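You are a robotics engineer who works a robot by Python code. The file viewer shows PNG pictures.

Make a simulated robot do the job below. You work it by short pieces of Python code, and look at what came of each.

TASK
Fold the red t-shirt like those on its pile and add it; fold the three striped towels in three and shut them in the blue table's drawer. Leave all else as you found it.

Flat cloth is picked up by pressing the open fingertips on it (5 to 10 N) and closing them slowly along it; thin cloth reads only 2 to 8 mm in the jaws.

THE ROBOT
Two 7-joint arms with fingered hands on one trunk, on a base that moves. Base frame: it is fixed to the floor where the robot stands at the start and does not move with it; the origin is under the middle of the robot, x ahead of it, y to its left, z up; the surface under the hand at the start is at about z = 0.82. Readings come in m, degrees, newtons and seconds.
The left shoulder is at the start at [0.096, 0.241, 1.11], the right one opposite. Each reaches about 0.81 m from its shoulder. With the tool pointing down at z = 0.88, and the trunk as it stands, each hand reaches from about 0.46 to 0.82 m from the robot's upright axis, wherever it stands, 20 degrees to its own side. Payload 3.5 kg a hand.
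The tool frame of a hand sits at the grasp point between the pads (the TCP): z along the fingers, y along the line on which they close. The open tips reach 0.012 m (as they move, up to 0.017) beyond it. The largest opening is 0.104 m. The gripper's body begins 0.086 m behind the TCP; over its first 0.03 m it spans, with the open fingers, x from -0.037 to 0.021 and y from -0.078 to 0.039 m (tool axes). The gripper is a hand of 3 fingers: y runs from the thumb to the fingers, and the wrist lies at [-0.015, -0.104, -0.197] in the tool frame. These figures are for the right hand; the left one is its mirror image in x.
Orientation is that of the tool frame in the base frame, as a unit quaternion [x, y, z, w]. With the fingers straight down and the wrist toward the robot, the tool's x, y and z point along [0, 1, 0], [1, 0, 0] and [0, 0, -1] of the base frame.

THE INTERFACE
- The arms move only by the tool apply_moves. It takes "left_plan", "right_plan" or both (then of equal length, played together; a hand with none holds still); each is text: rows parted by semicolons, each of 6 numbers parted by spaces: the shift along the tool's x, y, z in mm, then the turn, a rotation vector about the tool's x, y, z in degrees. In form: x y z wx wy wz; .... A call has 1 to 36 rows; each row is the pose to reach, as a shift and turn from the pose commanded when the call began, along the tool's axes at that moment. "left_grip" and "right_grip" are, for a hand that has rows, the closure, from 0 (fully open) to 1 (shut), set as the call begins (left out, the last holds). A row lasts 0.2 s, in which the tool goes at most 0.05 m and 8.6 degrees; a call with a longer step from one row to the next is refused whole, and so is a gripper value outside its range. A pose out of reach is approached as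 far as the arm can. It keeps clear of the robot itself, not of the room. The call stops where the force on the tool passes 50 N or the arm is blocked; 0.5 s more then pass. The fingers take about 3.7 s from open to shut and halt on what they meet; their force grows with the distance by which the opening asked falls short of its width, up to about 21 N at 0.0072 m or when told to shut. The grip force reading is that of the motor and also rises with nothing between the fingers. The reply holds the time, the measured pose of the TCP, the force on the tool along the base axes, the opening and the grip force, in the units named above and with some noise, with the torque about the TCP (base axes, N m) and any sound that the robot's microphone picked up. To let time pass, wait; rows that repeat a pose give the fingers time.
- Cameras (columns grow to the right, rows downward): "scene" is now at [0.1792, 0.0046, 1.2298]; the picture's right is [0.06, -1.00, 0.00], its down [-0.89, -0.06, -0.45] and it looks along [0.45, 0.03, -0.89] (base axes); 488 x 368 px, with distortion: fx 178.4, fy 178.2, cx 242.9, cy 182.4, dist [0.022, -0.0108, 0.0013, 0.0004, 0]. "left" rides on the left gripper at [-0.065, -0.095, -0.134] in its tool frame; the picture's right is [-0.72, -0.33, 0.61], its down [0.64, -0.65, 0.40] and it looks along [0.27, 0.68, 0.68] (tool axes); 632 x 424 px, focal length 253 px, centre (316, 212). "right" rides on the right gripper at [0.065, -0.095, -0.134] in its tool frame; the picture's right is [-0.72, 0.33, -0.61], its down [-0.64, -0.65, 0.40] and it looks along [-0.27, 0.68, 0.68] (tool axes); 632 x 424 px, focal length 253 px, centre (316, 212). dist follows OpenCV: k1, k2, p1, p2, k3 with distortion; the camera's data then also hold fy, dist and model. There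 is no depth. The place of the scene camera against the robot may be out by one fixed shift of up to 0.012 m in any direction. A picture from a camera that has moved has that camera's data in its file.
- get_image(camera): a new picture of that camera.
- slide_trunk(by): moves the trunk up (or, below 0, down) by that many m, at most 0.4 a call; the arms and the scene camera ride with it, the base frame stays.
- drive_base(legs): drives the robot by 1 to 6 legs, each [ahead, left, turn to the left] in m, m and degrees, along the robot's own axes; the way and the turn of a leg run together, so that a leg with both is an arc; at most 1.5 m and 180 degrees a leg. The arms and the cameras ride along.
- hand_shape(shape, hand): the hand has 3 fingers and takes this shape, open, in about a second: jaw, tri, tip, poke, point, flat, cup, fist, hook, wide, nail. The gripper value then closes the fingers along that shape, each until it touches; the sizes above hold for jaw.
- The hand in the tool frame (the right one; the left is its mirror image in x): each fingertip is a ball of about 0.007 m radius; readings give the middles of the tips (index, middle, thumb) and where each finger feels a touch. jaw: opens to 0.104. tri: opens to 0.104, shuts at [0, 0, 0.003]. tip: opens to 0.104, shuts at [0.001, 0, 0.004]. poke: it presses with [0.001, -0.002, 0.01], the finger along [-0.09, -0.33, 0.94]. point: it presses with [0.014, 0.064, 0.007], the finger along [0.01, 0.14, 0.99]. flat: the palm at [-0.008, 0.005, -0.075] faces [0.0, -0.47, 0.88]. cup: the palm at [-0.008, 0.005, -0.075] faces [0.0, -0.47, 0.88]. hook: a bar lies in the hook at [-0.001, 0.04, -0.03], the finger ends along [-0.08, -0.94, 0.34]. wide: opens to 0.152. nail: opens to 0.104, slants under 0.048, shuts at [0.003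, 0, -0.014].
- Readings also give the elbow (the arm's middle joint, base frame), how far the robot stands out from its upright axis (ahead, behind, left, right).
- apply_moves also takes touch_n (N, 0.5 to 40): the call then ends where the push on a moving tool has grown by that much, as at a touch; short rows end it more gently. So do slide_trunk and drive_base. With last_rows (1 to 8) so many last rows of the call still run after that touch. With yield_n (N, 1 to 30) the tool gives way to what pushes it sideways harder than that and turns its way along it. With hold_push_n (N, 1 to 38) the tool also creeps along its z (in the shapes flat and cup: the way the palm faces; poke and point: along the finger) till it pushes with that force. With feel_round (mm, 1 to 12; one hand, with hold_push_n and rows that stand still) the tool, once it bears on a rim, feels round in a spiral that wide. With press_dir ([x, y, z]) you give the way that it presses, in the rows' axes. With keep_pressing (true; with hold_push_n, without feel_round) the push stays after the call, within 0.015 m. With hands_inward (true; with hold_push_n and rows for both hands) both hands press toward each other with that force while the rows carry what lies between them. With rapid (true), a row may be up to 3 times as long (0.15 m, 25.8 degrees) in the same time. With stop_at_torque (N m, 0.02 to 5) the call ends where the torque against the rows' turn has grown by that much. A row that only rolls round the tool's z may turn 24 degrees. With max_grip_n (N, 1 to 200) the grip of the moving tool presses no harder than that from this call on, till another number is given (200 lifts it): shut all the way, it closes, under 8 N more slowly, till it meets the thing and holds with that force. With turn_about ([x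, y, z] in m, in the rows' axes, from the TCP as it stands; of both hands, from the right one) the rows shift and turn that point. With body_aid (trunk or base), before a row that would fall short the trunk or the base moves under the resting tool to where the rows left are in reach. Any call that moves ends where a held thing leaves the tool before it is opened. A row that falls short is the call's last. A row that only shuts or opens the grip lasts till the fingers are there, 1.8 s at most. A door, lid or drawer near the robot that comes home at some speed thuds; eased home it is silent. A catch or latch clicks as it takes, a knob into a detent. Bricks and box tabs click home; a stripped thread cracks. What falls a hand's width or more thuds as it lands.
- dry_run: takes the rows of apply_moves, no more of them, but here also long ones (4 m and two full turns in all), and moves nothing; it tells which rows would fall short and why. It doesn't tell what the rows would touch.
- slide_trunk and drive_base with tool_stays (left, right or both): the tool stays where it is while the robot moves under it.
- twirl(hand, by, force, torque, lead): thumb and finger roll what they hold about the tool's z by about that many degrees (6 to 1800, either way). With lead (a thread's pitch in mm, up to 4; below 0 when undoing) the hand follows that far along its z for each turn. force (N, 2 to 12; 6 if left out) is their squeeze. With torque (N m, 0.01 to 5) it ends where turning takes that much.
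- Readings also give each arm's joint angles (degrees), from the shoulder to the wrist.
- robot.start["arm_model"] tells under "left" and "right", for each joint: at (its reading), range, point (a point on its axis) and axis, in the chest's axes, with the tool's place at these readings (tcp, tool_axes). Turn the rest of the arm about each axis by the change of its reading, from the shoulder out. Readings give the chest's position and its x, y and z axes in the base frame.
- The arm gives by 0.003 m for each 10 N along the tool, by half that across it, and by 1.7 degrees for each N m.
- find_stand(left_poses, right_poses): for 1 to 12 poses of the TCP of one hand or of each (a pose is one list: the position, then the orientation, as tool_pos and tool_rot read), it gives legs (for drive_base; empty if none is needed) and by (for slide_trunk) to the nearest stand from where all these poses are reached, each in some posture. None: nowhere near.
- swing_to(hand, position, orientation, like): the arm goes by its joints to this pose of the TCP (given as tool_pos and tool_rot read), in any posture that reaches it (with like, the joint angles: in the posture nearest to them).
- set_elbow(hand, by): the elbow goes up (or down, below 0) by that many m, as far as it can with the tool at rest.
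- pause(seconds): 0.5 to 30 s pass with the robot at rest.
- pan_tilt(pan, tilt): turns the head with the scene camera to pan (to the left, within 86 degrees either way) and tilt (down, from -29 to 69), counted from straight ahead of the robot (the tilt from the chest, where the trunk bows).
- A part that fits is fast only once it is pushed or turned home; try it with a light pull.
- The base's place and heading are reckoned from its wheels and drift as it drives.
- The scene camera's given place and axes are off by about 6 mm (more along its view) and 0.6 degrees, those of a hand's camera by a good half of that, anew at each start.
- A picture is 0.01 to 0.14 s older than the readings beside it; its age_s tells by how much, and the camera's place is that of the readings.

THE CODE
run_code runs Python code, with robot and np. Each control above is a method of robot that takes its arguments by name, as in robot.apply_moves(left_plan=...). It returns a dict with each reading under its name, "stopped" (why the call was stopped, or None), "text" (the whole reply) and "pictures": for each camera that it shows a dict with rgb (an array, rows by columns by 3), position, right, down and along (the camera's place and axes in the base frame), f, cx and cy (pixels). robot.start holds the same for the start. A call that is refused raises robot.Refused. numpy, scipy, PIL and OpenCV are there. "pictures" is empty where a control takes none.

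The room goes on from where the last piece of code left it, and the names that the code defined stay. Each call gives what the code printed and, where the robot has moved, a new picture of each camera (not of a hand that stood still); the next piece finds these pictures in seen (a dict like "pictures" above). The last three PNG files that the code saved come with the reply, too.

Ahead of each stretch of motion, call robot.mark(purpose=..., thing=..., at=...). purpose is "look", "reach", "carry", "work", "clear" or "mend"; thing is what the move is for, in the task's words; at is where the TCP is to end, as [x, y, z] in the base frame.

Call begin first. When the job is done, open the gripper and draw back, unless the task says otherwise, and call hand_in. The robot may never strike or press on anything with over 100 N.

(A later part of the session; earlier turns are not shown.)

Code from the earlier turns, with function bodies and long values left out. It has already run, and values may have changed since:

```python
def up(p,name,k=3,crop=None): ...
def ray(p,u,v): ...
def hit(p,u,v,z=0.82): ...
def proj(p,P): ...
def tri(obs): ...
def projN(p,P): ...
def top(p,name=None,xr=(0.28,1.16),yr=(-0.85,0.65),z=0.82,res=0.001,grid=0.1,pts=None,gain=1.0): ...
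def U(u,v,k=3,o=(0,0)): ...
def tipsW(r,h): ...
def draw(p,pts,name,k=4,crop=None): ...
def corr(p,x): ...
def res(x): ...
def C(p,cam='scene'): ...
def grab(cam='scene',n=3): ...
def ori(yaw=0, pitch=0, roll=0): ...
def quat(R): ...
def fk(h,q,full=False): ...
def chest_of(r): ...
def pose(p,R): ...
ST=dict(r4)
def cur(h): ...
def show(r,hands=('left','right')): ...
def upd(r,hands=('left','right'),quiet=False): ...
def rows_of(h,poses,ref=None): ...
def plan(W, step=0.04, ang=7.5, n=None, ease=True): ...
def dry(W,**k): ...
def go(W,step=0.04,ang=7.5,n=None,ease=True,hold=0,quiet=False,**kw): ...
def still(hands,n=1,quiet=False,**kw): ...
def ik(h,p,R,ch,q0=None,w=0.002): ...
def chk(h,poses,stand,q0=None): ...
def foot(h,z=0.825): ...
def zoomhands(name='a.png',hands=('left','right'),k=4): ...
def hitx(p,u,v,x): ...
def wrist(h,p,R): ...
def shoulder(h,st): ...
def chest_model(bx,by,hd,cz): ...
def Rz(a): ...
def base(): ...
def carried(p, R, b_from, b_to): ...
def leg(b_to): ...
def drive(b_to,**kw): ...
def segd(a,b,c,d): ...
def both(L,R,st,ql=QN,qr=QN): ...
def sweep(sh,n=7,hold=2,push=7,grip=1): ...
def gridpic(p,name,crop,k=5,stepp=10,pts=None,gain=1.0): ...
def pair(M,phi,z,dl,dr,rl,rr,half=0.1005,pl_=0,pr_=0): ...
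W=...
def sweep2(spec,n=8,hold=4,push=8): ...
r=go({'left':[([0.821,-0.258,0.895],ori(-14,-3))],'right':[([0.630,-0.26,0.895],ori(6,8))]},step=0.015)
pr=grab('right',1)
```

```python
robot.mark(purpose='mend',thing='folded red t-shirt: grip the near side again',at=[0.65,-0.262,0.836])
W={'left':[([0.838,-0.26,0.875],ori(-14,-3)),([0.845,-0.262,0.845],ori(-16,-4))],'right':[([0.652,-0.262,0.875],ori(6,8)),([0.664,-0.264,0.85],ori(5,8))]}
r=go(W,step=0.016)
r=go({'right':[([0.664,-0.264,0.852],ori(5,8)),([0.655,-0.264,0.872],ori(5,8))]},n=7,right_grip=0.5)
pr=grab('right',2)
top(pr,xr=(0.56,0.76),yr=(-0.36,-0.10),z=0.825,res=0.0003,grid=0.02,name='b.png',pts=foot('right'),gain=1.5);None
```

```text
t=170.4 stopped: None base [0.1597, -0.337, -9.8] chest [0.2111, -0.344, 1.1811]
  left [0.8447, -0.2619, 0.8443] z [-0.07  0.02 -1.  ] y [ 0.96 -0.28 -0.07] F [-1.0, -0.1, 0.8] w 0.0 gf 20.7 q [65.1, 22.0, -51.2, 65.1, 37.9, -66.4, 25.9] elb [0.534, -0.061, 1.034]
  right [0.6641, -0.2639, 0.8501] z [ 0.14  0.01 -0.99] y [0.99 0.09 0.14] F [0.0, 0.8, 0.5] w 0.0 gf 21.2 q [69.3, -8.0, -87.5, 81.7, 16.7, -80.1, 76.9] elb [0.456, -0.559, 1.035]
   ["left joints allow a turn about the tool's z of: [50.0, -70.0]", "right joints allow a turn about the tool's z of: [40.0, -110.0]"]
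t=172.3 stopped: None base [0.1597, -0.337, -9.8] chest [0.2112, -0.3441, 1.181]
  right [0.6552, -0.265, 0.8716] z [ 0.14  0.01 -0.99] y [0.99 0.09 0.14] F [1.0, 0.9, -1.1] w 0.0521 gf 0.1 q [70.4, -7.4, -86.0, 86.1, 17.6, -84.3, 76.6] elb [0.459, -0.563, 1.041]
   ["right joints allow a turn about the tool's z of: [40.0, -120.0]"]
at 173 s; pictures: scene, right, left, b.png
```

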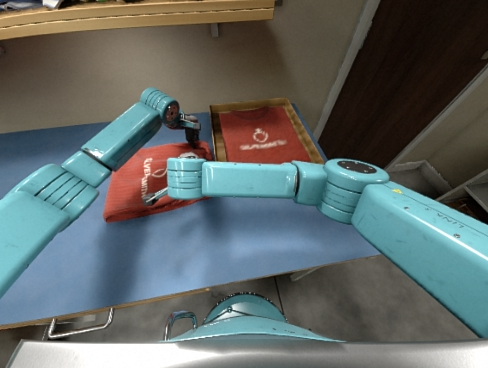

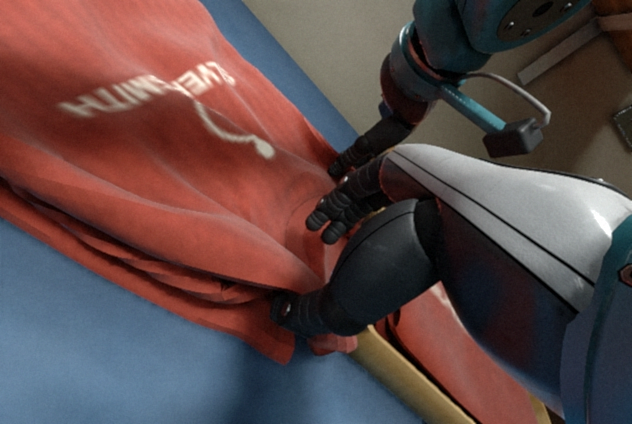

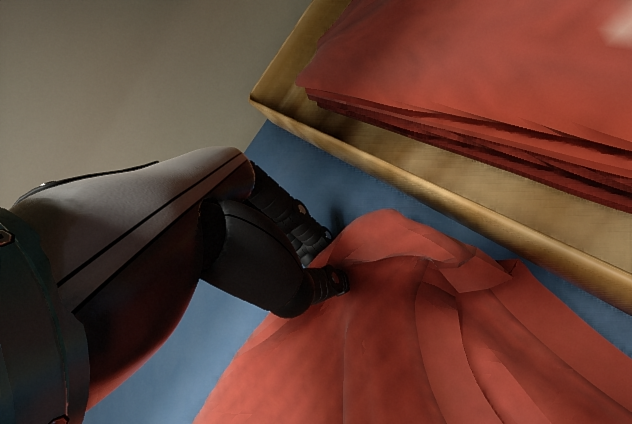

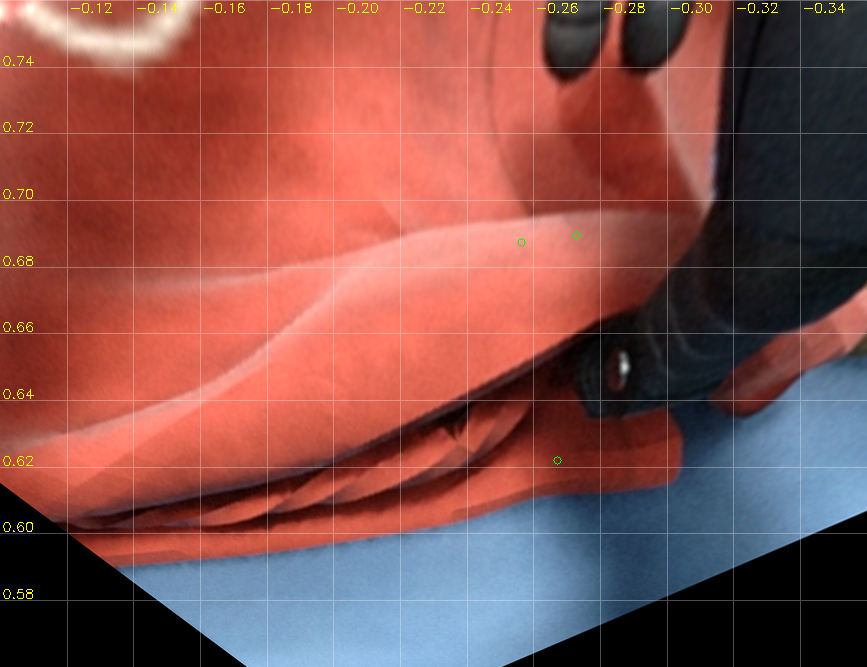

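```python
r=go({'right':[([0.652,-0.263,0.842],ori(5,4))]},step=0.01,quiet=True)
r=still(['right'],n=6,hold_push_n=9);print(r['right_moment'],r['right_fingertips'])
pr=grab('right',1);gridpic(pr,'c.png',(160,160,420,380),k=4,gain=1.8)
r=sweep2({'right':(15,1.5,6)},n=9,push=9)
pr=grab('right',1);gridpic(pr,'a.png',(160,160,420,380),k=4,gain=1.8)
robot.mark(purpose='carry',thing='folded red t-shirt to its pile',at=[0.94,-0.41,0.885])
r=go({'left':[([0.832,-0.258,0.895],ori(-14,-3))],'right':[([0.652,-0.26,0.895],ori(6,8))]},step=0.015)
pr=grab('right',1);gridpic(pr,'b.png',(160,160,420,380),k=4,gain=1.8);None
```

```text
t=180.7 stopped: None base [0.1597, -0.337, -9.8] chest [0.2107, -0.3442, 1.1808]
  right [0.6524, -0.2621, 0.835] z [ 0.07  0.01 -1.  ] y [0.99 0.08 0.07] F [-0.8, 0.2, 9.0] w 0.0521 gf 0.1 q [68.3, -8.5, -87.3, 80.1, 19.9, -79.8, 76.0] elb [0.454, -0.555, 1.031]
   ['left_mean force: [-0.9, 0.42, 0.95]', 'right_mean force: [0.27, 0.38, 5.12]', "right joints allow a turn about the tool's z of: [30.0, -110.0]"]
[-0.2, 0.1, -0.09] [[0.0059, 0.0324, 0.0043], [-0.011, 0.0331, 0.0033], [-0.0003, -0.0347, 0.0026]]
t=185.0 stopped: None base [0.1597, -0.337, -9.8] chest [0.2111, -0.3441, 1.1807]
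  right [0.6664, -0.2606, 0.8367] z [ 0.16  0.02 -0.99] y [0.98 0.08 0.16] F [-1.7, 1.4, 3.6] w 0.0084 gf 21.3 q [67.9, -8.4, -88.8, 79.9, 14.2, -77.8, 78.4] elb [0.452, -0.556, 1.028]
   ['left_mean force: [-1.18, 0.39, 0.93]', 'right_mean force: [-2.59, 0.17, 7.9]', "right joints allow a turn about the tool's z of: [30.0, -60.0]"]
[([[0.0049, -0.0066, -0.0007], [-0.0093, -0.0072, -0.0004], [-0.0003, -0.0255, 0.0014]], [-0.1, -0.03, -0.14])]
t=187.1 stopped: None base [0.1596, -0.337, -9.8] chest [0.2113, -0.3441, 1.1811]
  left [0.8329, -0.2582, 0.895] z [-0.05  0.01 -1.  ] y [ 0.97 -0.24 -0.05] F [-1.0, 0.1, -0.4] w 0.0 gf 21.3 q [66.5, 25.5, -49.5, 75.7, 37.6, -75.0, 30.9] elb [0.535, -0.044, 1.045]
  right [0.6521, -0.2606, 0.8922] z [ 0.15  0.01 -0.99] y [0.98 0.1  0.15] F [1.3, 0.8, -1.1] w 0.0024 gf 21.2 q [75.1, -7.6, -87.6, 88.0, 22.0, -85.3, 78.5] elb [0.469, -0.563, 1.062]
   ["left joints allow a turn about the tool's z of: [60.0, -70.0]", "right joints allow a turn about the tool's z of: [40.0, -110.0]"]
at 187 s; pictures: scene, right, left, c.png, a.png, b.png
```

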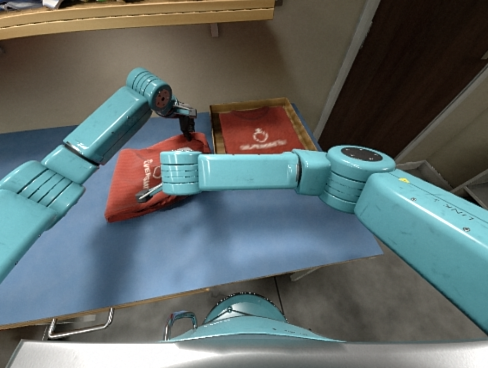

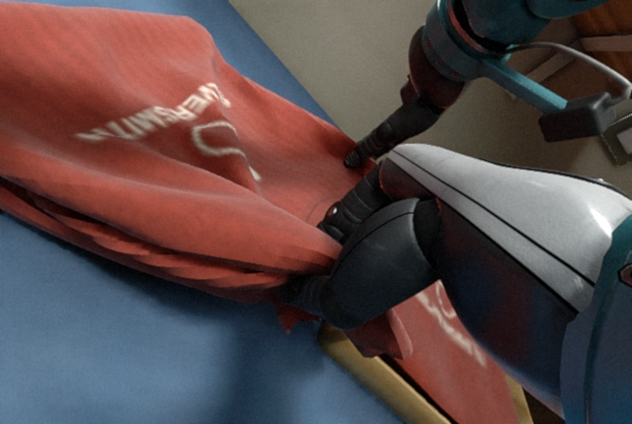

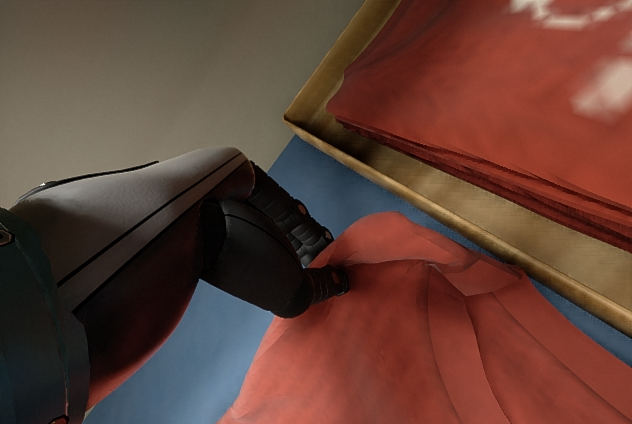

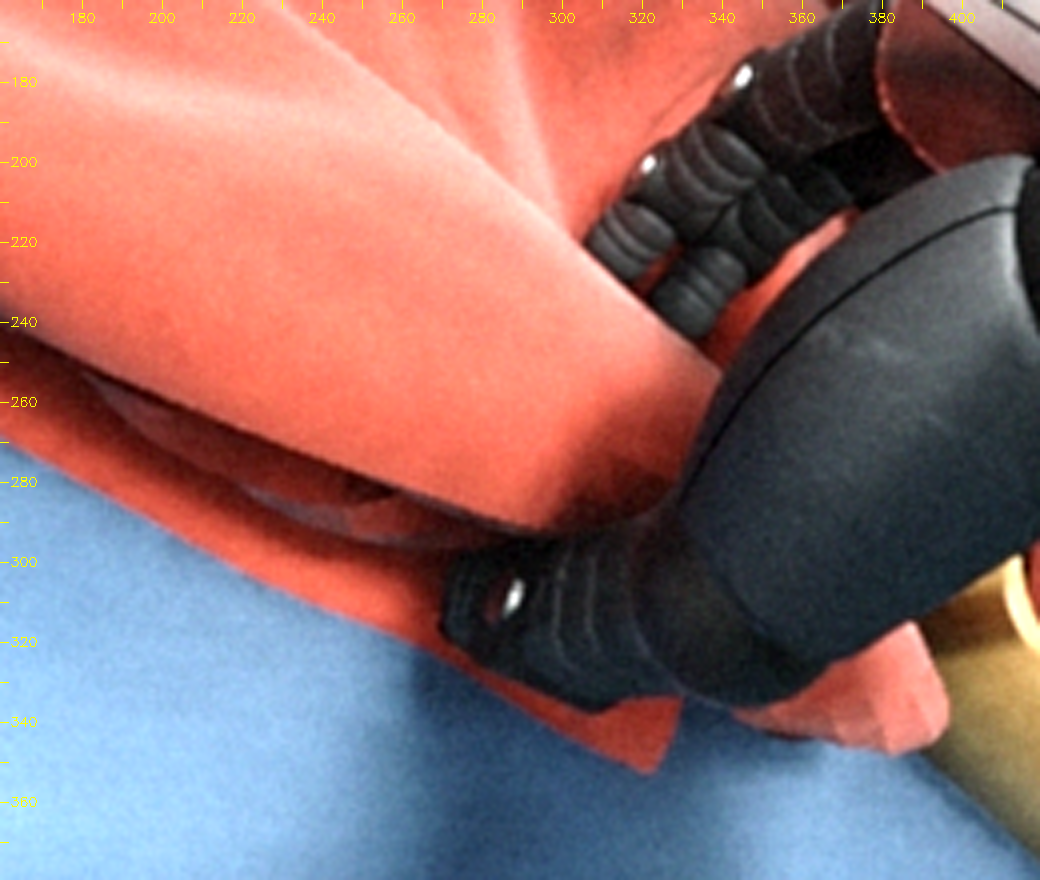

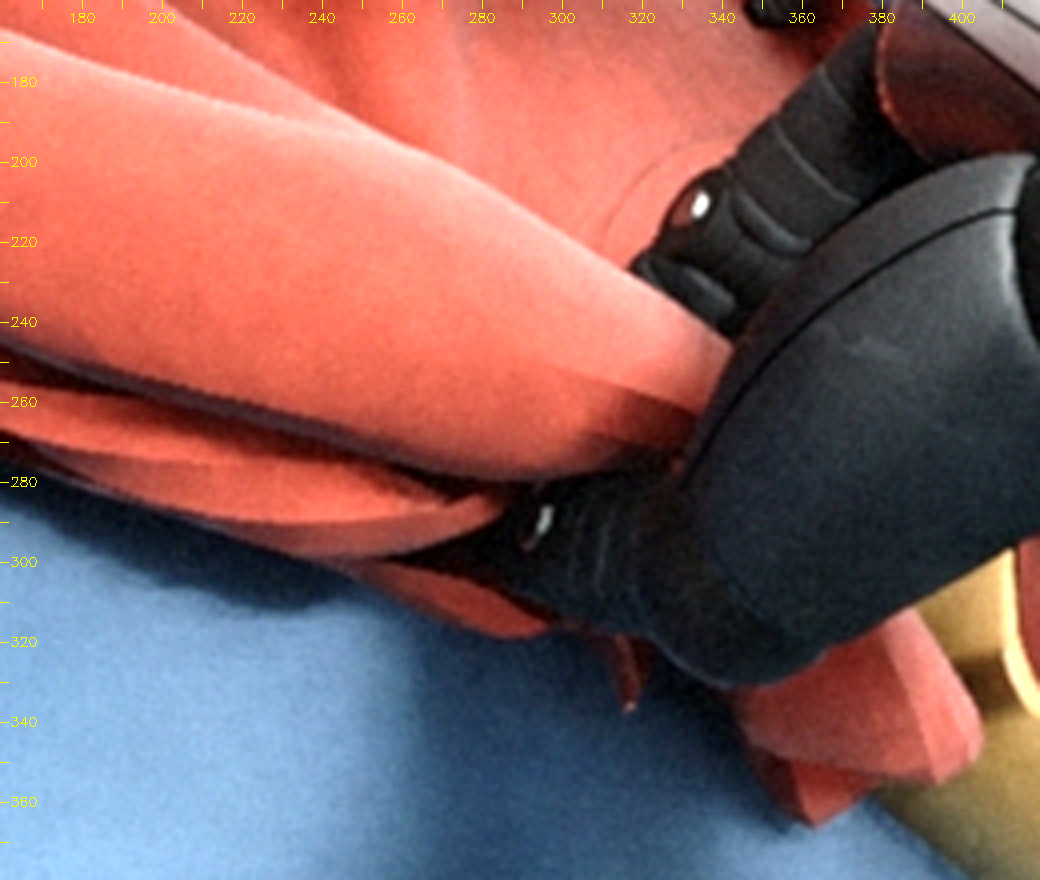

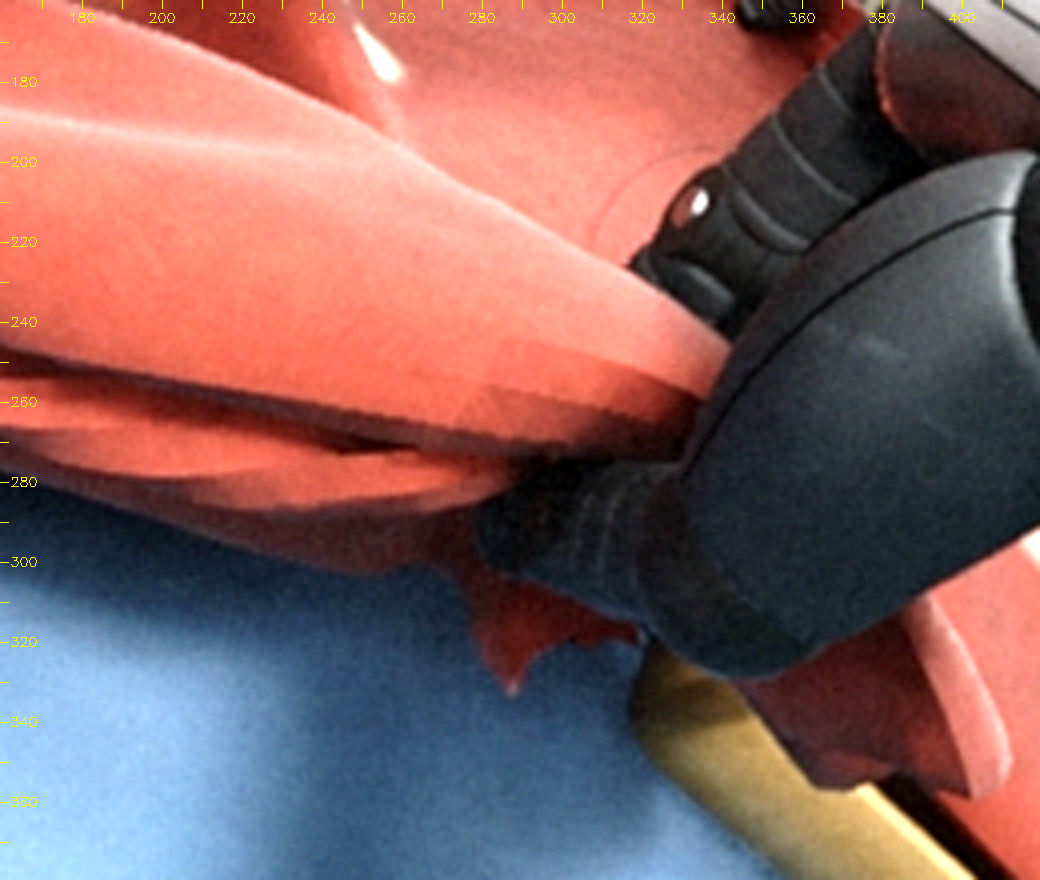

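```python
print(ST['time'], ST['left_tool_pos'], ST['right_tool_pos'])
a,b=pair((0.722,-0.235),8,0.95,-8,12,-12,-5,half=0.093,pr_=6)
W={'left':[a],'right':[b]}
d=dry(W,step=0.02)
r=go(W,step=0.02)
print(r['left_fingertips'],r['right_fingertips'])
p=grab(n=1);gridpic(p,'b.png',(90,110,260,240),k=8,gain=1.4)
pr=grab('right',1);gridpic(pr,'a.png',(100,140,440,400),k=4,gain=1.6);None
```

```text
187.1 [0.8329, -0.2582, 0.895] [0.6521, -0.2606, 0.8922]
5 rows; every row is in reach
left fingertips at the last pose, as now bent (base frame): [[0.813, -0.23, 0.948], [0.816, -0.215, 0.943], [0.798, -0.221, 0.947]]
right fingertips at the last pose, as now bent (base frame): [[0.624, -0.244, 0.949], [0.626, -0.258, 0.95], [0.609, -0.253, 0.946]]
t=188.8 stopped: None base [0.1597, -0.337, -9.8] chest [0.2112, -0.344, 1.1815]
  left [0.8137, -0.2224, 0.9498] z [-0.03 -0.2  -0.98] y [ 0.99 -0.14 -0.  ] F [-1.6, -0.7, 0.8] w 0.0 gf 21.1 q [62.3, 36.2, -40.6, 90.0, 45.6, -76.6, 39.3] elb [0.514, 0.013, 1.046]
  right [0.63, -0.2479, 0.9505] z [ 0.12 -0.06 -0.99] y [0.97 0.21 0.11] F [2.0, 0.8, -0.7] w 0.0024 gf 21.0 q [86.1, -10.5, -87.3, 91.2, 34.7, -90.2, 75.7] elb [0.485, -0.55, 1.117]
   ["left joints allow a turn about the tool's z of: [90.0, -100.0]", "right joints allow a turn about the tool's z of: [30.0, -120.0]"]
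[[-0.0073, 0.0003, 0.0029], [0.0095, 0.0008, 0.0045], [0.0004, -0.0162, 0.0031]] [[0.0052, -0.0042, 0.0011], [-0.0092, -0.0063, -0.0002], [0.0008, -0.0216, 0.0019]]
at 189 s; pictures: scene, right, left, b.png, a.png
```

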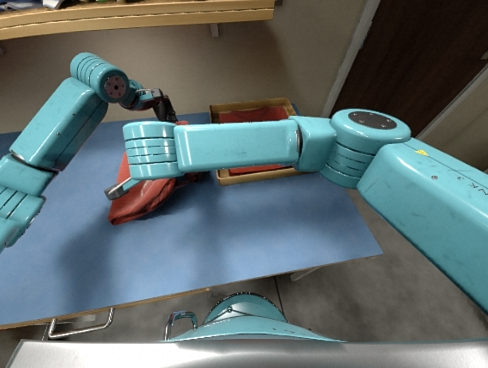

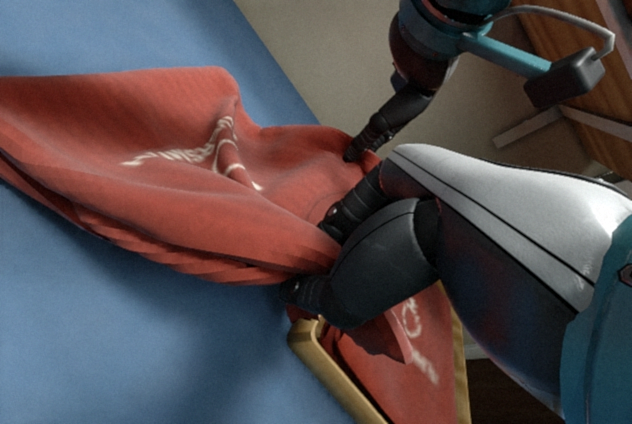

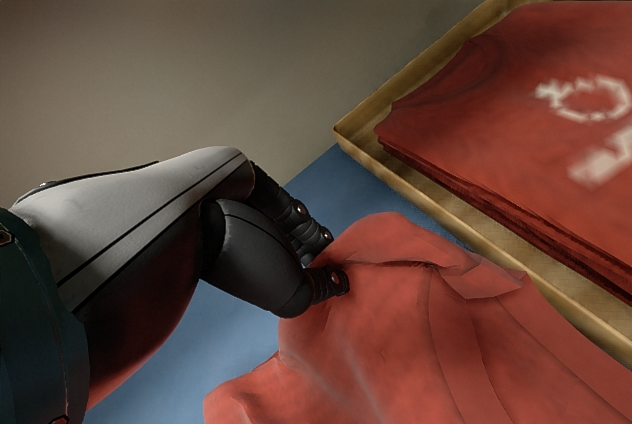

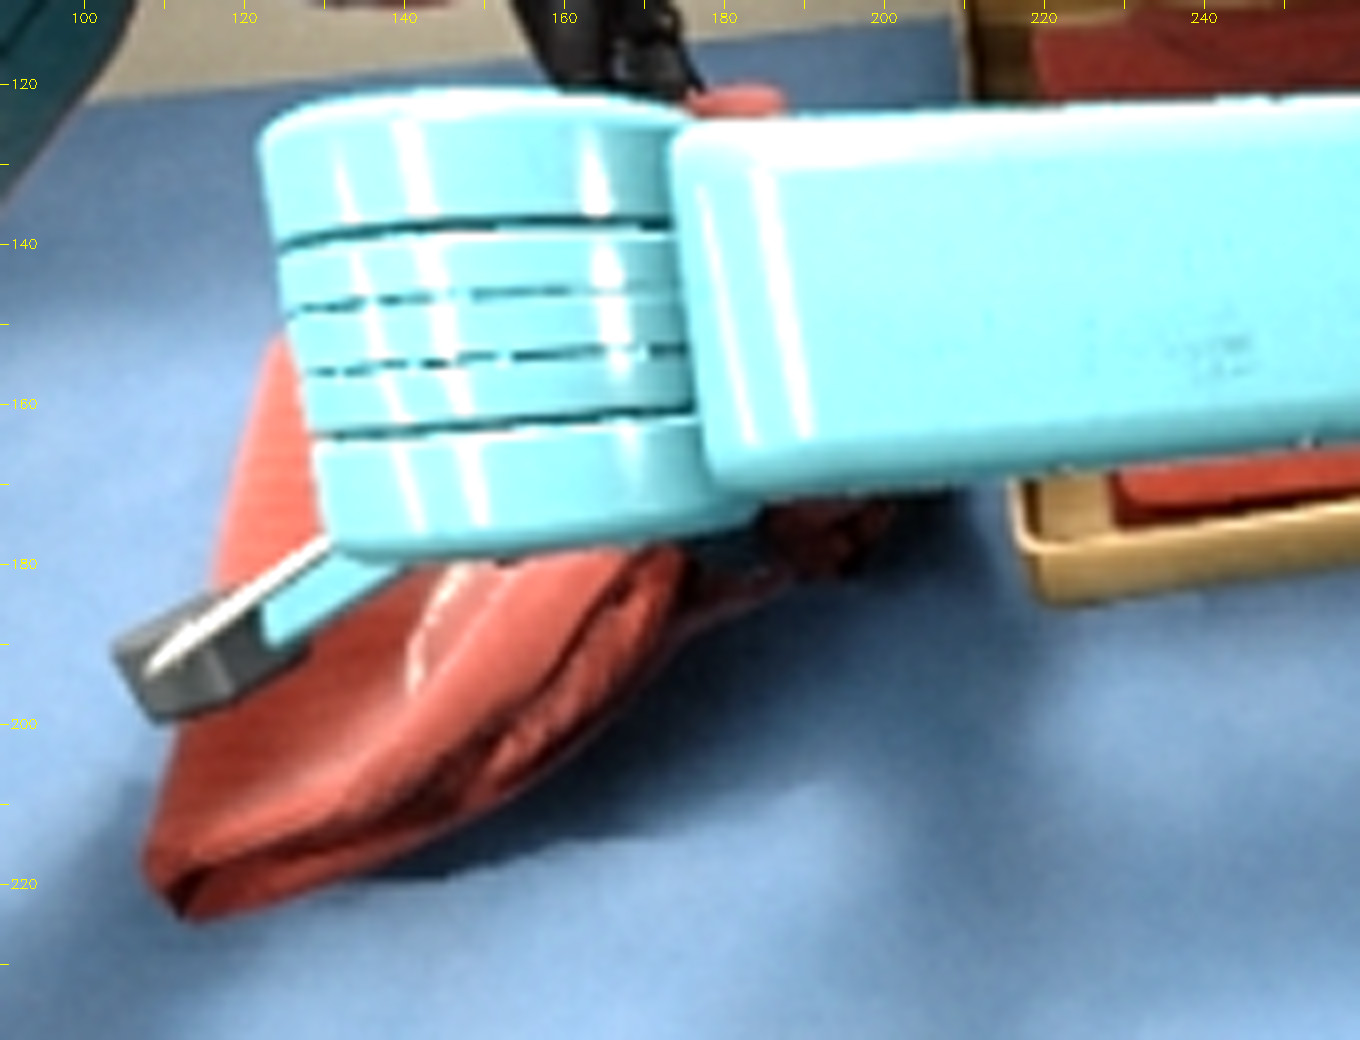

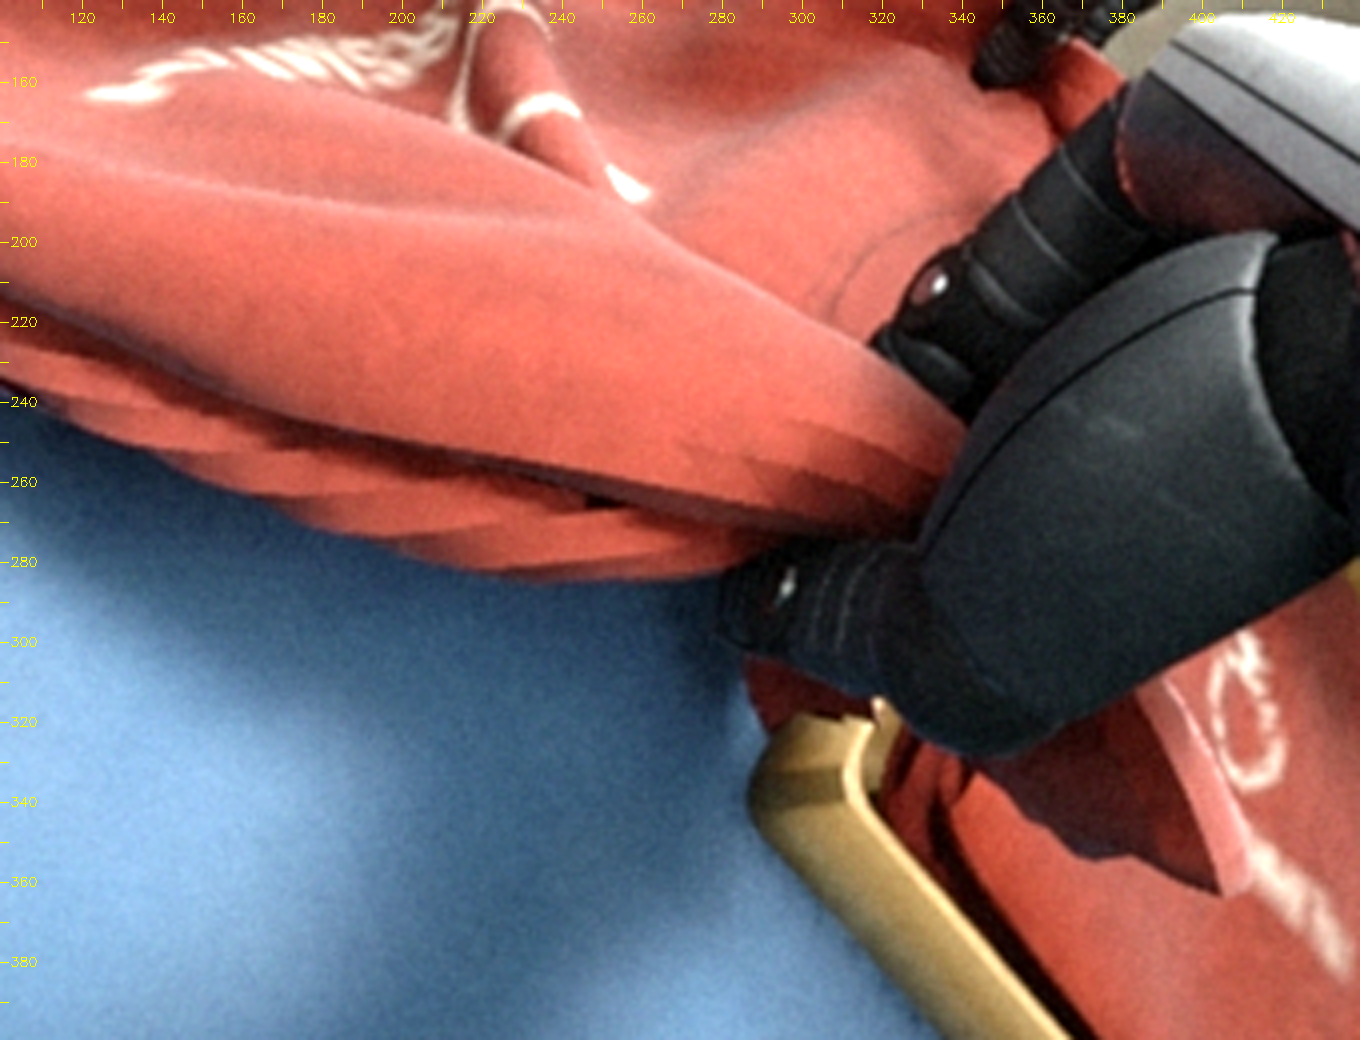

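```python
K=[pair((0.668,-0.235),35,1.02,12,35,-25,-15,half=0.092,pr_=5),pair((0.668,-0.25),62,1.12,32,60,-38,-32,half=0.092,pr_=3),pair((0.68,-0.33),80,1.195,44,78,-45,-42,half=0.092,pr_=0)]
W={'left':[k[0] for k in K],'right':[k[1] for k in K]}
st=(*base(),1.18);q=(ST['left_joint angles'],ST['right_joint angles'])
for k in K: q=both(k[0],k[1],st,*q);print('   wrists',wrist('left',*k[0]),wrist('right',*k[1]))
print(p['position'])
d=dry(W,step=0.025,ang=6)
```

```text
(np.float64(0.1597), np.float64(-0.337), np.float64(-9.8), 1.18) L 0.0 [ 52  48 -26 118  46 -89  70] [0.47 0.07 1.04] R 0.0 [ 95  -1 -82 109  46 -91  57] [ 0.49 -0.6   1.16] gap 0.177
   wrists [ 0.6215 -0.1091  1.1922] [ 0.473  -0.327   1.2044]
(np.float64(0.1597), np.float64(-0.337), np.float64(-9.8), 1.18) L 0.0 [  58   47  -18  131   44 -107   95] [0.49 0.07 1.06] R 0.0 [106   9 -75 111  57 -82  23] [ 0.48 -0.66  1.22] gap 0.184
   wrists [ 0.5525 -0.111   1.266 ] [ 0.4889 -0.3833  1.2893]
(np.float64(0.1597), np.float64(-0.337), np.float64(-9.8), 1.18) L 0.0 [  98   45  -55  130   52 -113  132] [0.53 0.04 1.19] R 0.0 [106  25 -64 108  72 -73 -16] [ 0.45 -0.74  1.23] gap 0.184
   wrists [ 0.517  -0.2038  1.3237] [ 0.5244 -0.4972  1.3514]
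[ 0.3252 -0.3559  1.3053]
16 rows; every row is in reach
left fingertips at the last pose, as now bent (base frame): [[0.701, -0.245, 1.198], [0.695, -0.237, 1.185], [0.686, -0.252, 1.193]]
right fingertips at the last pose, as now bent (base frame): [[0.661, -0.424, 1.19], [0.67, -0.428, 1.2], [0.66, -0.443, 1.192]]
at 189 s; pictures: scene
```

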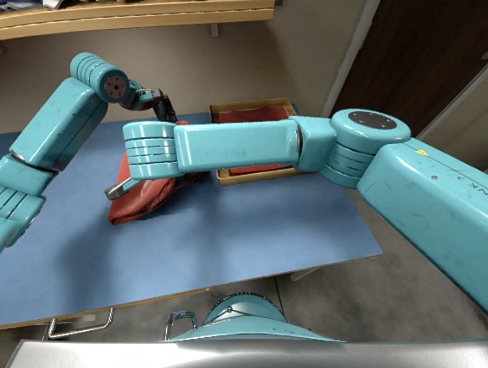

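```python
r=go(W,step=0.025,ang=6)
print(r['left_fingertips'],r['right_fingertips'])
p=grab(n=1);up(p,'a.png',k=3)
```

```text
t=193.1 stopped: None base [0.1597, -0.337, -9.8] chest [0.2112, -0.344, 1.1812]
  left [0.6957, -0.2395, 1.1945] z [ 0.49 -0.51 -0.71] y [ 0.72  0.7  -0.  ] F [0.0, -1.0, 2.6] w 0.0 gf 21.4 q [94.8, 42.6, -51.7, 129.4, 49.5, -115.3, 130.1] elb [0.537, 0.034, 1.18]
  right [0.6643, -0.4212, 1.1949] z [ 0.65 -0.14 -0.75] y [0.21 0.98 0.  ] F [-1.3, 2.8, -0.1] w 0.0024 gf 21.1 q [110.8, 27.5, -70.2, 108.4, 75.4, -67.9, -15.1] elb [0.438, -0.744, 1.247]
   ["left joints allow a turn about the tool's z of: [90.0, -40.0]", "right joints allow a turn about the tool's z of: [90.0, -140.0]"]
[[-0.0057, 0.0001, 0.003], [0.0095, 0.0008, 0.0045], [0.0009, -0.0158, 0.003]] [[0.0047, -0.004, 0.0018], [-0.0092, -0.0063, -0.0002], [0.0031, -0.0217, 0.0022]]
at 194 s; pictures: scene, right, left, a.png
```

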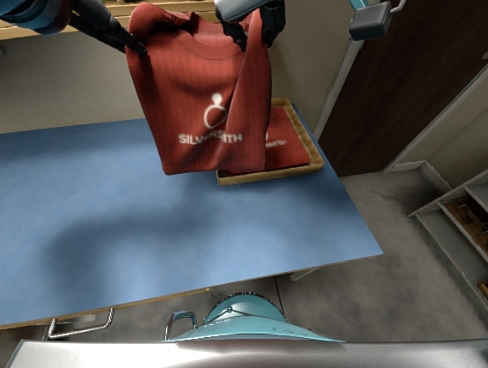

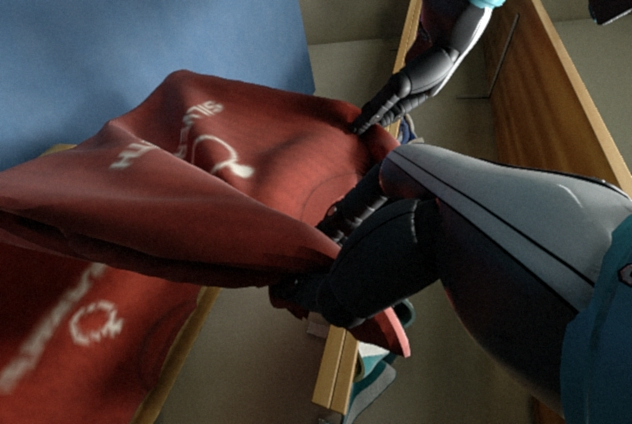

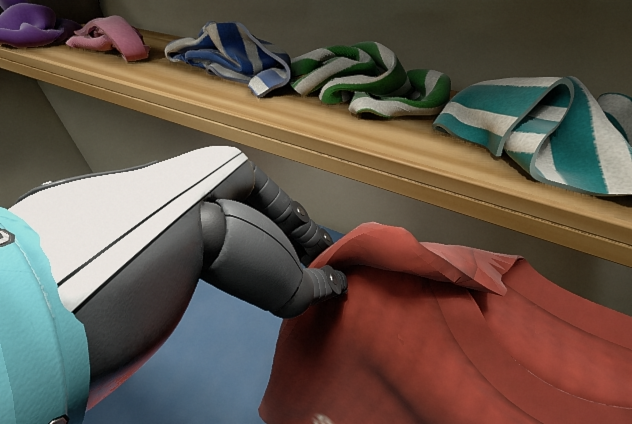

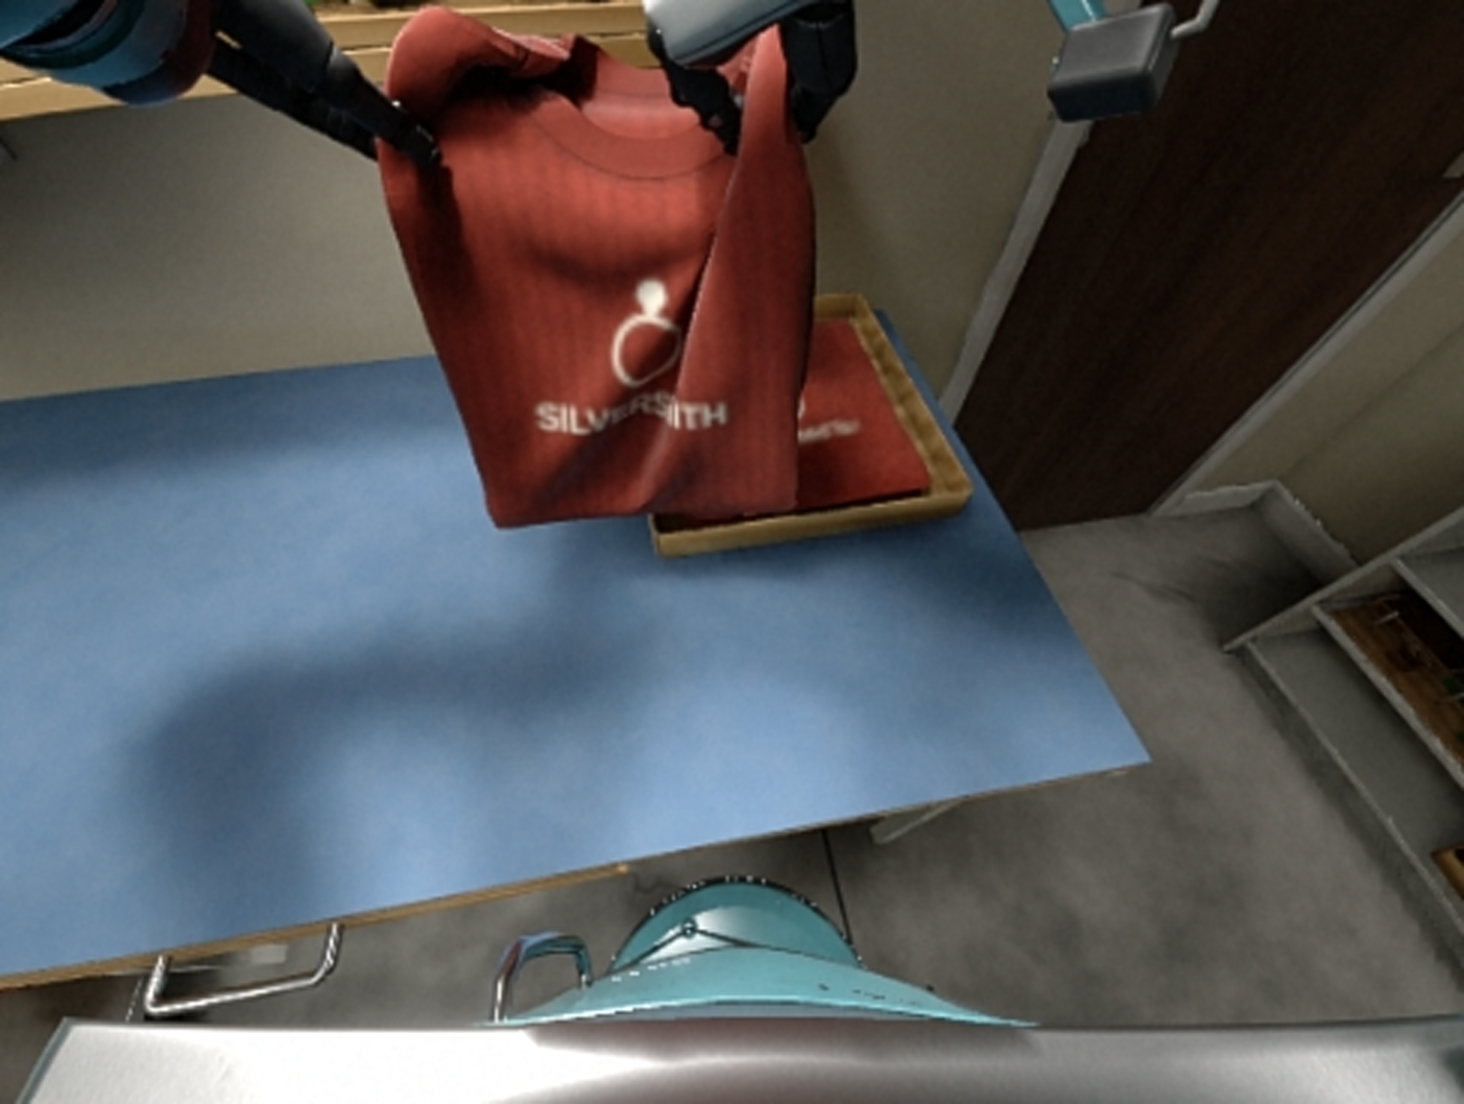

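```python
TW_L=grab('left',2);pr=grab('right',1)
print('bottom left',tri([(p,*U(497,525)),(pr,181,71)]))
for z in (0.89,0.9,0.91): print(z,hit(p,*U(497,525),z),hit(p,*U(796,503),z))
for q in [(852,518),(1253,462),(1115,182),(797,218),(1040,182)]: print(hit(p,*U(*q,5,(60,70)),0.862))
for q in [(752,178),(1131,138),(1321,462),(822,500)]: print('tray',hit(p,*U(*q,5,(60,70)),0.868))
up(TW_L,'a.png',k=3,crop=(150,0,632,220))
```

```text
bottom left (array([ 0.629 , -0.2085,  0.9505]), [array([-0.7, -0.7]), array([-2.1, -0.5])])
0.89 [ 0.6777 -0.1854  0.89  ] [ 0.6538 -0.4789  0.89  ]
0.9 [ 0.6692 -0.1896  0.9   ] [ 0.6458 -0.476   0.9   ]
0.91 [ 0.6607 -0.1937  0.91  ] [ 0.6379 -0.473   0.91  ]
[ 0.6719 -0.3733  0.862 ]
[ 0.6721 -0.638   0.862 ]
[ 0.9951 -0.6436  0.862 ]
[ 0.9925 -0.3696  0.862 ]
[ 1.0068 -0.5804  0.862 ]
tray [ 1.0471 -0.3371  0.868 ]
tray [ 1.0487 -0.6736  0.868 ]
tray [ 0.6597 -0.677   0.868 ]
tray [ 0.6847 -0.3563  0.868 ]
at 194 s; pictures: a.png
```

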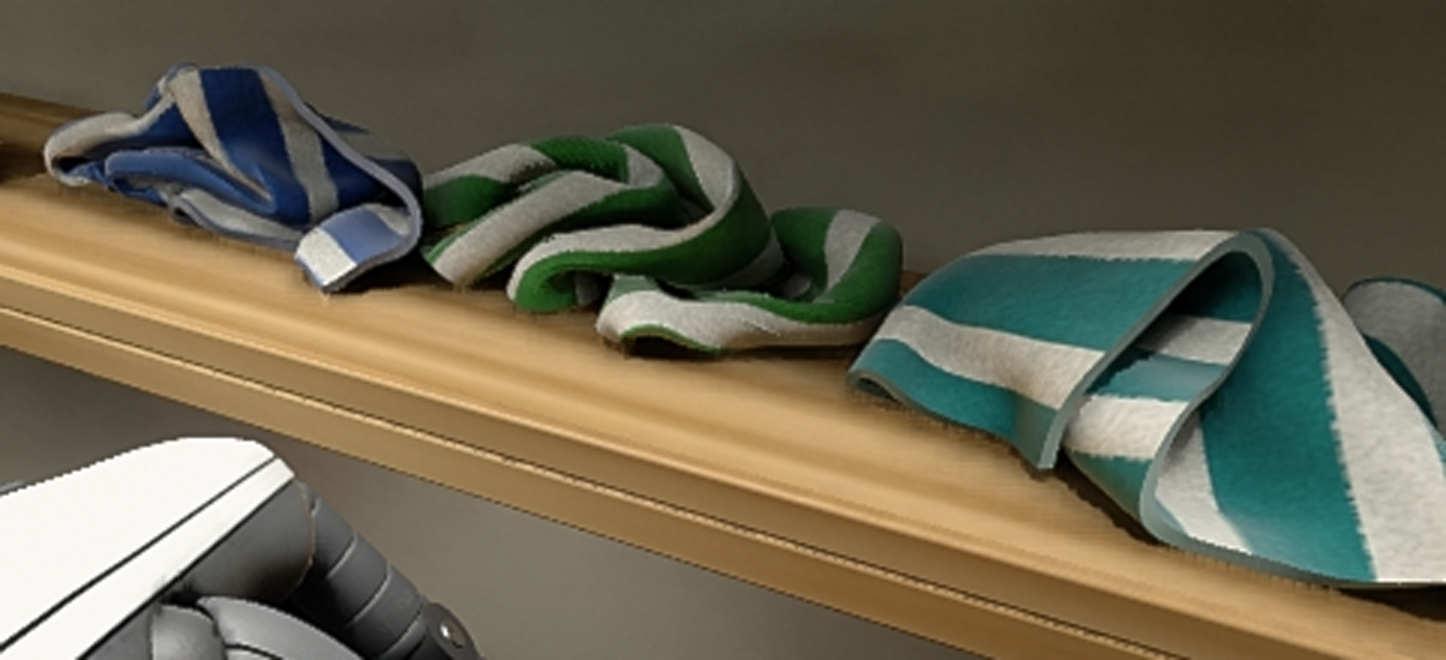

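```python
r=drive([0.19,-0.47,0])
K=[pair((0.71,-0.46),90,1.185,52,86,-45,-44,half=0.092),pair((0.715,-0.503),90,1.145,54,88,-45,-45,half=0.092)]
W={'left':[k[0] for k in K],'right':[k[1] for k in K]}
d=dry(W,step=0.02)
if 'every row is in reach' in d['text']:
    r=go(W,step=0.02)
    p=grab(n=1);up(p,'a.png',k=4,crop=(110,0,420,240))
```

```text
t=195.6 stopped: None base [0.189, -0.4685, 0.1] chest [0.2436, -0.468, 1.1812]
  left [0.7026, -0.2806, 1.1946] z [ 0.57 -0.41 -0.71] y [0.59 0.81 0.  ] F [-0.3, -1.5, 2.4] w 0.0 gf 20.7 q [94.7, 42.7, -51.6, 129.4, 49.5, -115.2, 129.9] elb [0.498, -0.038, 1.18]
  right [0.7029, -0.4648, 1.1942] z [ 0.67 -0.02 -0.75] y [0.04 1.   0.  ] F [-2.2, 2.5, 0.8] w 0.0024 gf 21.1 q [110.8, 27.4, -70.3, 108.4, 75.3, -68.0, -14.9] elb [0.537, -0.821, 1.247]
9 rows; every row is in reach
left fingertips at the last pose, as now bent (base frame): [[0.72, -0.414, 1.147], [0.713, -0.408, 1.135], [0.706, -0.424, 1.142]]
right fingertips at the last pose, as now bent (base frame): [[0.713, -0.598, 1.14], [0.722, -0.601, 1.151], [0.713, -0.615, 1.142]]
t=198.6 stopped: None base [0.1891, -0.4689, 0.1] chest [0.2432, -0.4679, 1.1819]
  left [0.7142, -0.4112, 1.145] z [ 0.57 -0.42 -0.71] y [ 0.59  0.81 -0.  ] F [-0.2, -1.0, 2.6] w 0.0 gf 20.5 q [107.3, 23.7, -79.3, 120.7, 48.2, -110.0, 153.4] elb [0.544, -0.13, 1.228]
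  right [0.7147, -0.5946, 1.1447] z [ 0.71 -0.02 -0.71] y [0.03 1.   0.  ] F [-1.5, 2.8, 0.6] w 0.0024 gf 20.4 q [100.0, 52.7, -67.8, 120.4, 78.5, -59.2, -30.4] elb [0.469, -0.931, 1.195]
   ["left joints allow a turn about the tool's z of: [360.0, -20.0]", "right joints allow a turn about the tool's z of: [100.0, -130.0]"]
at 199 s; pictures: scene, right, left, a.png
```

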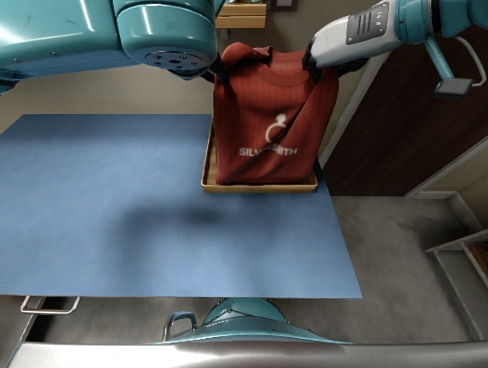

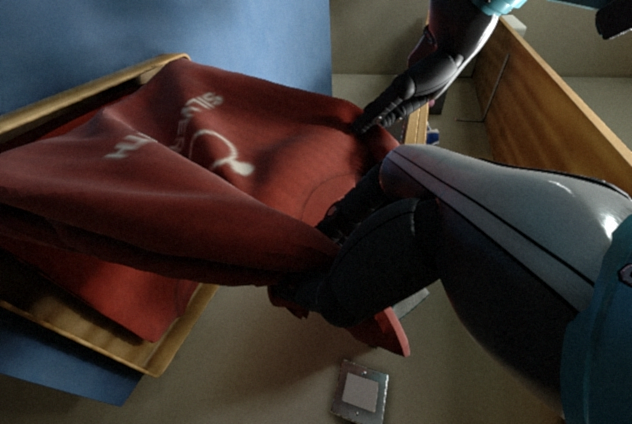

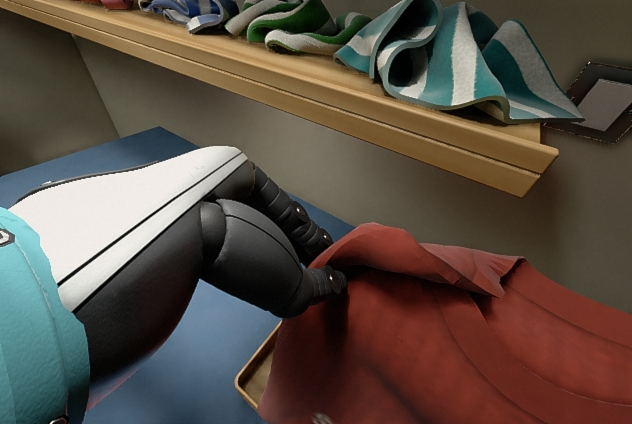

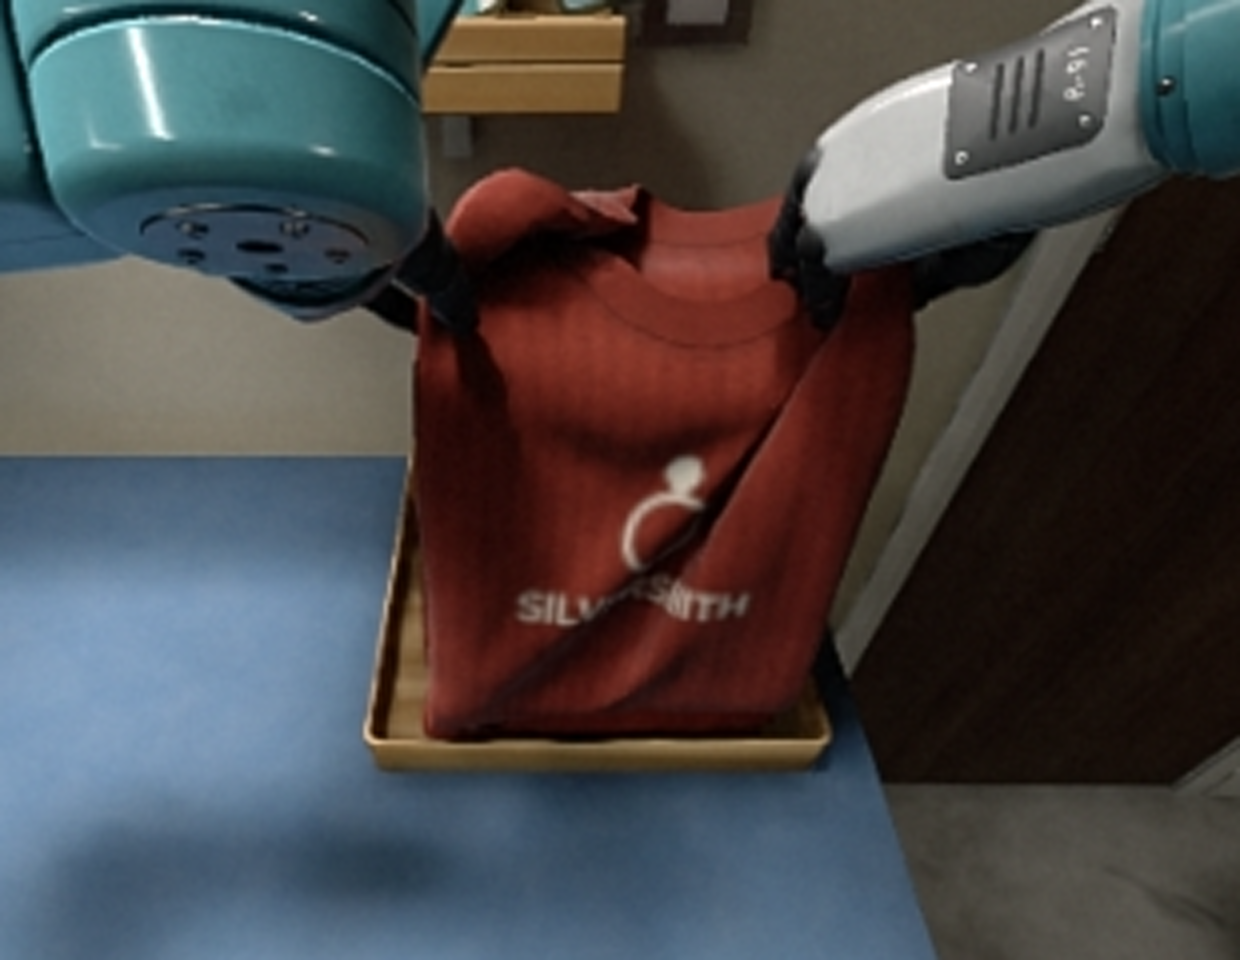

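```python
TW_L2=grab('left',2)
K=[pair((0.72,-0.501),90,1.118,54,88,-45,-45,half=0.092),pair((0.78,-0.501),90,1.08,54,88,-45,-45,half=0.092),pair((0.85,-0.501),90,1.02,55,88,-44,-44,half=0.092),pair((0.90,-0.502),90,0.955,56,88,-42,-42,half=0.092)]
W={'left':[k[0] for k in K],'right':[k[1] for k in K]}
K2=pair((0.937,-0.503),90,0.892,56,88,-38,-40,half=0.092)
d=dry({'left':W['left']+[K2[0]],'right':W['right']+[K2[1]]},step=0.02)
if 'every row is in reach' in d['text']:
    r=go(W,step=0.02)
    p=grab(n=1);up(p,'a.png',k=5,crop=(150,40,380,220));top(p,'b.png',z=0.875,xr=(0.6,1.1),yr=(-0.75,-0.28),res=0.0005,grid=0.05)
```

```text
19 rows; every row is in reach
left fingertips at the last pose, as now bent (base frame): [[0.943, -0.413, 0.894], [0.935, -0.406, 0.883], [0.93, -0.423, 0.889]]
right fingertips at the last pose, as now bent (base frame): [[0.934, -0.599, 0.888], [0.944, -0.602, 0.897], [0.935, -0.616, 0.889]]
t=202.6 stopped: None base [0.1891, -0.4689, 0.1] chest [0.2436, -0.4678, 1.1805]
  left [0.9002, -0.409, 0.9553] z [ 0.55 -0.38 -0.74] y [ 0.56  0.83 -0.  ] F [0.0, -1.5, 2.8] w 0.0 gf 21.3 q [89.9, 11.7, -93.2, 71.1, 29.5, -72.9, 142.9] elb [0.559, -0.192, 1.131]
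  right [0.8998, -0.5943, 0.9553] z [ 0.67 -0.02 -0.74] y [0.03 1.   0.  ] F [-1.5, 2.9, 0.9] w 0.0024 gf 21.1 q [82.3, 29.8, -73.0, 67.0, 88.1, -40.3, -74.1] elb [0.532, -0.833, 1.109]
   ["left joints allow a turn about the tool's z of: [100.0, -60.0]", "right joints allow a turn about the tool's z of: [170.0, -60.0]"]
at 203 s; pictures: scene, right, left, a.png, b.png
```

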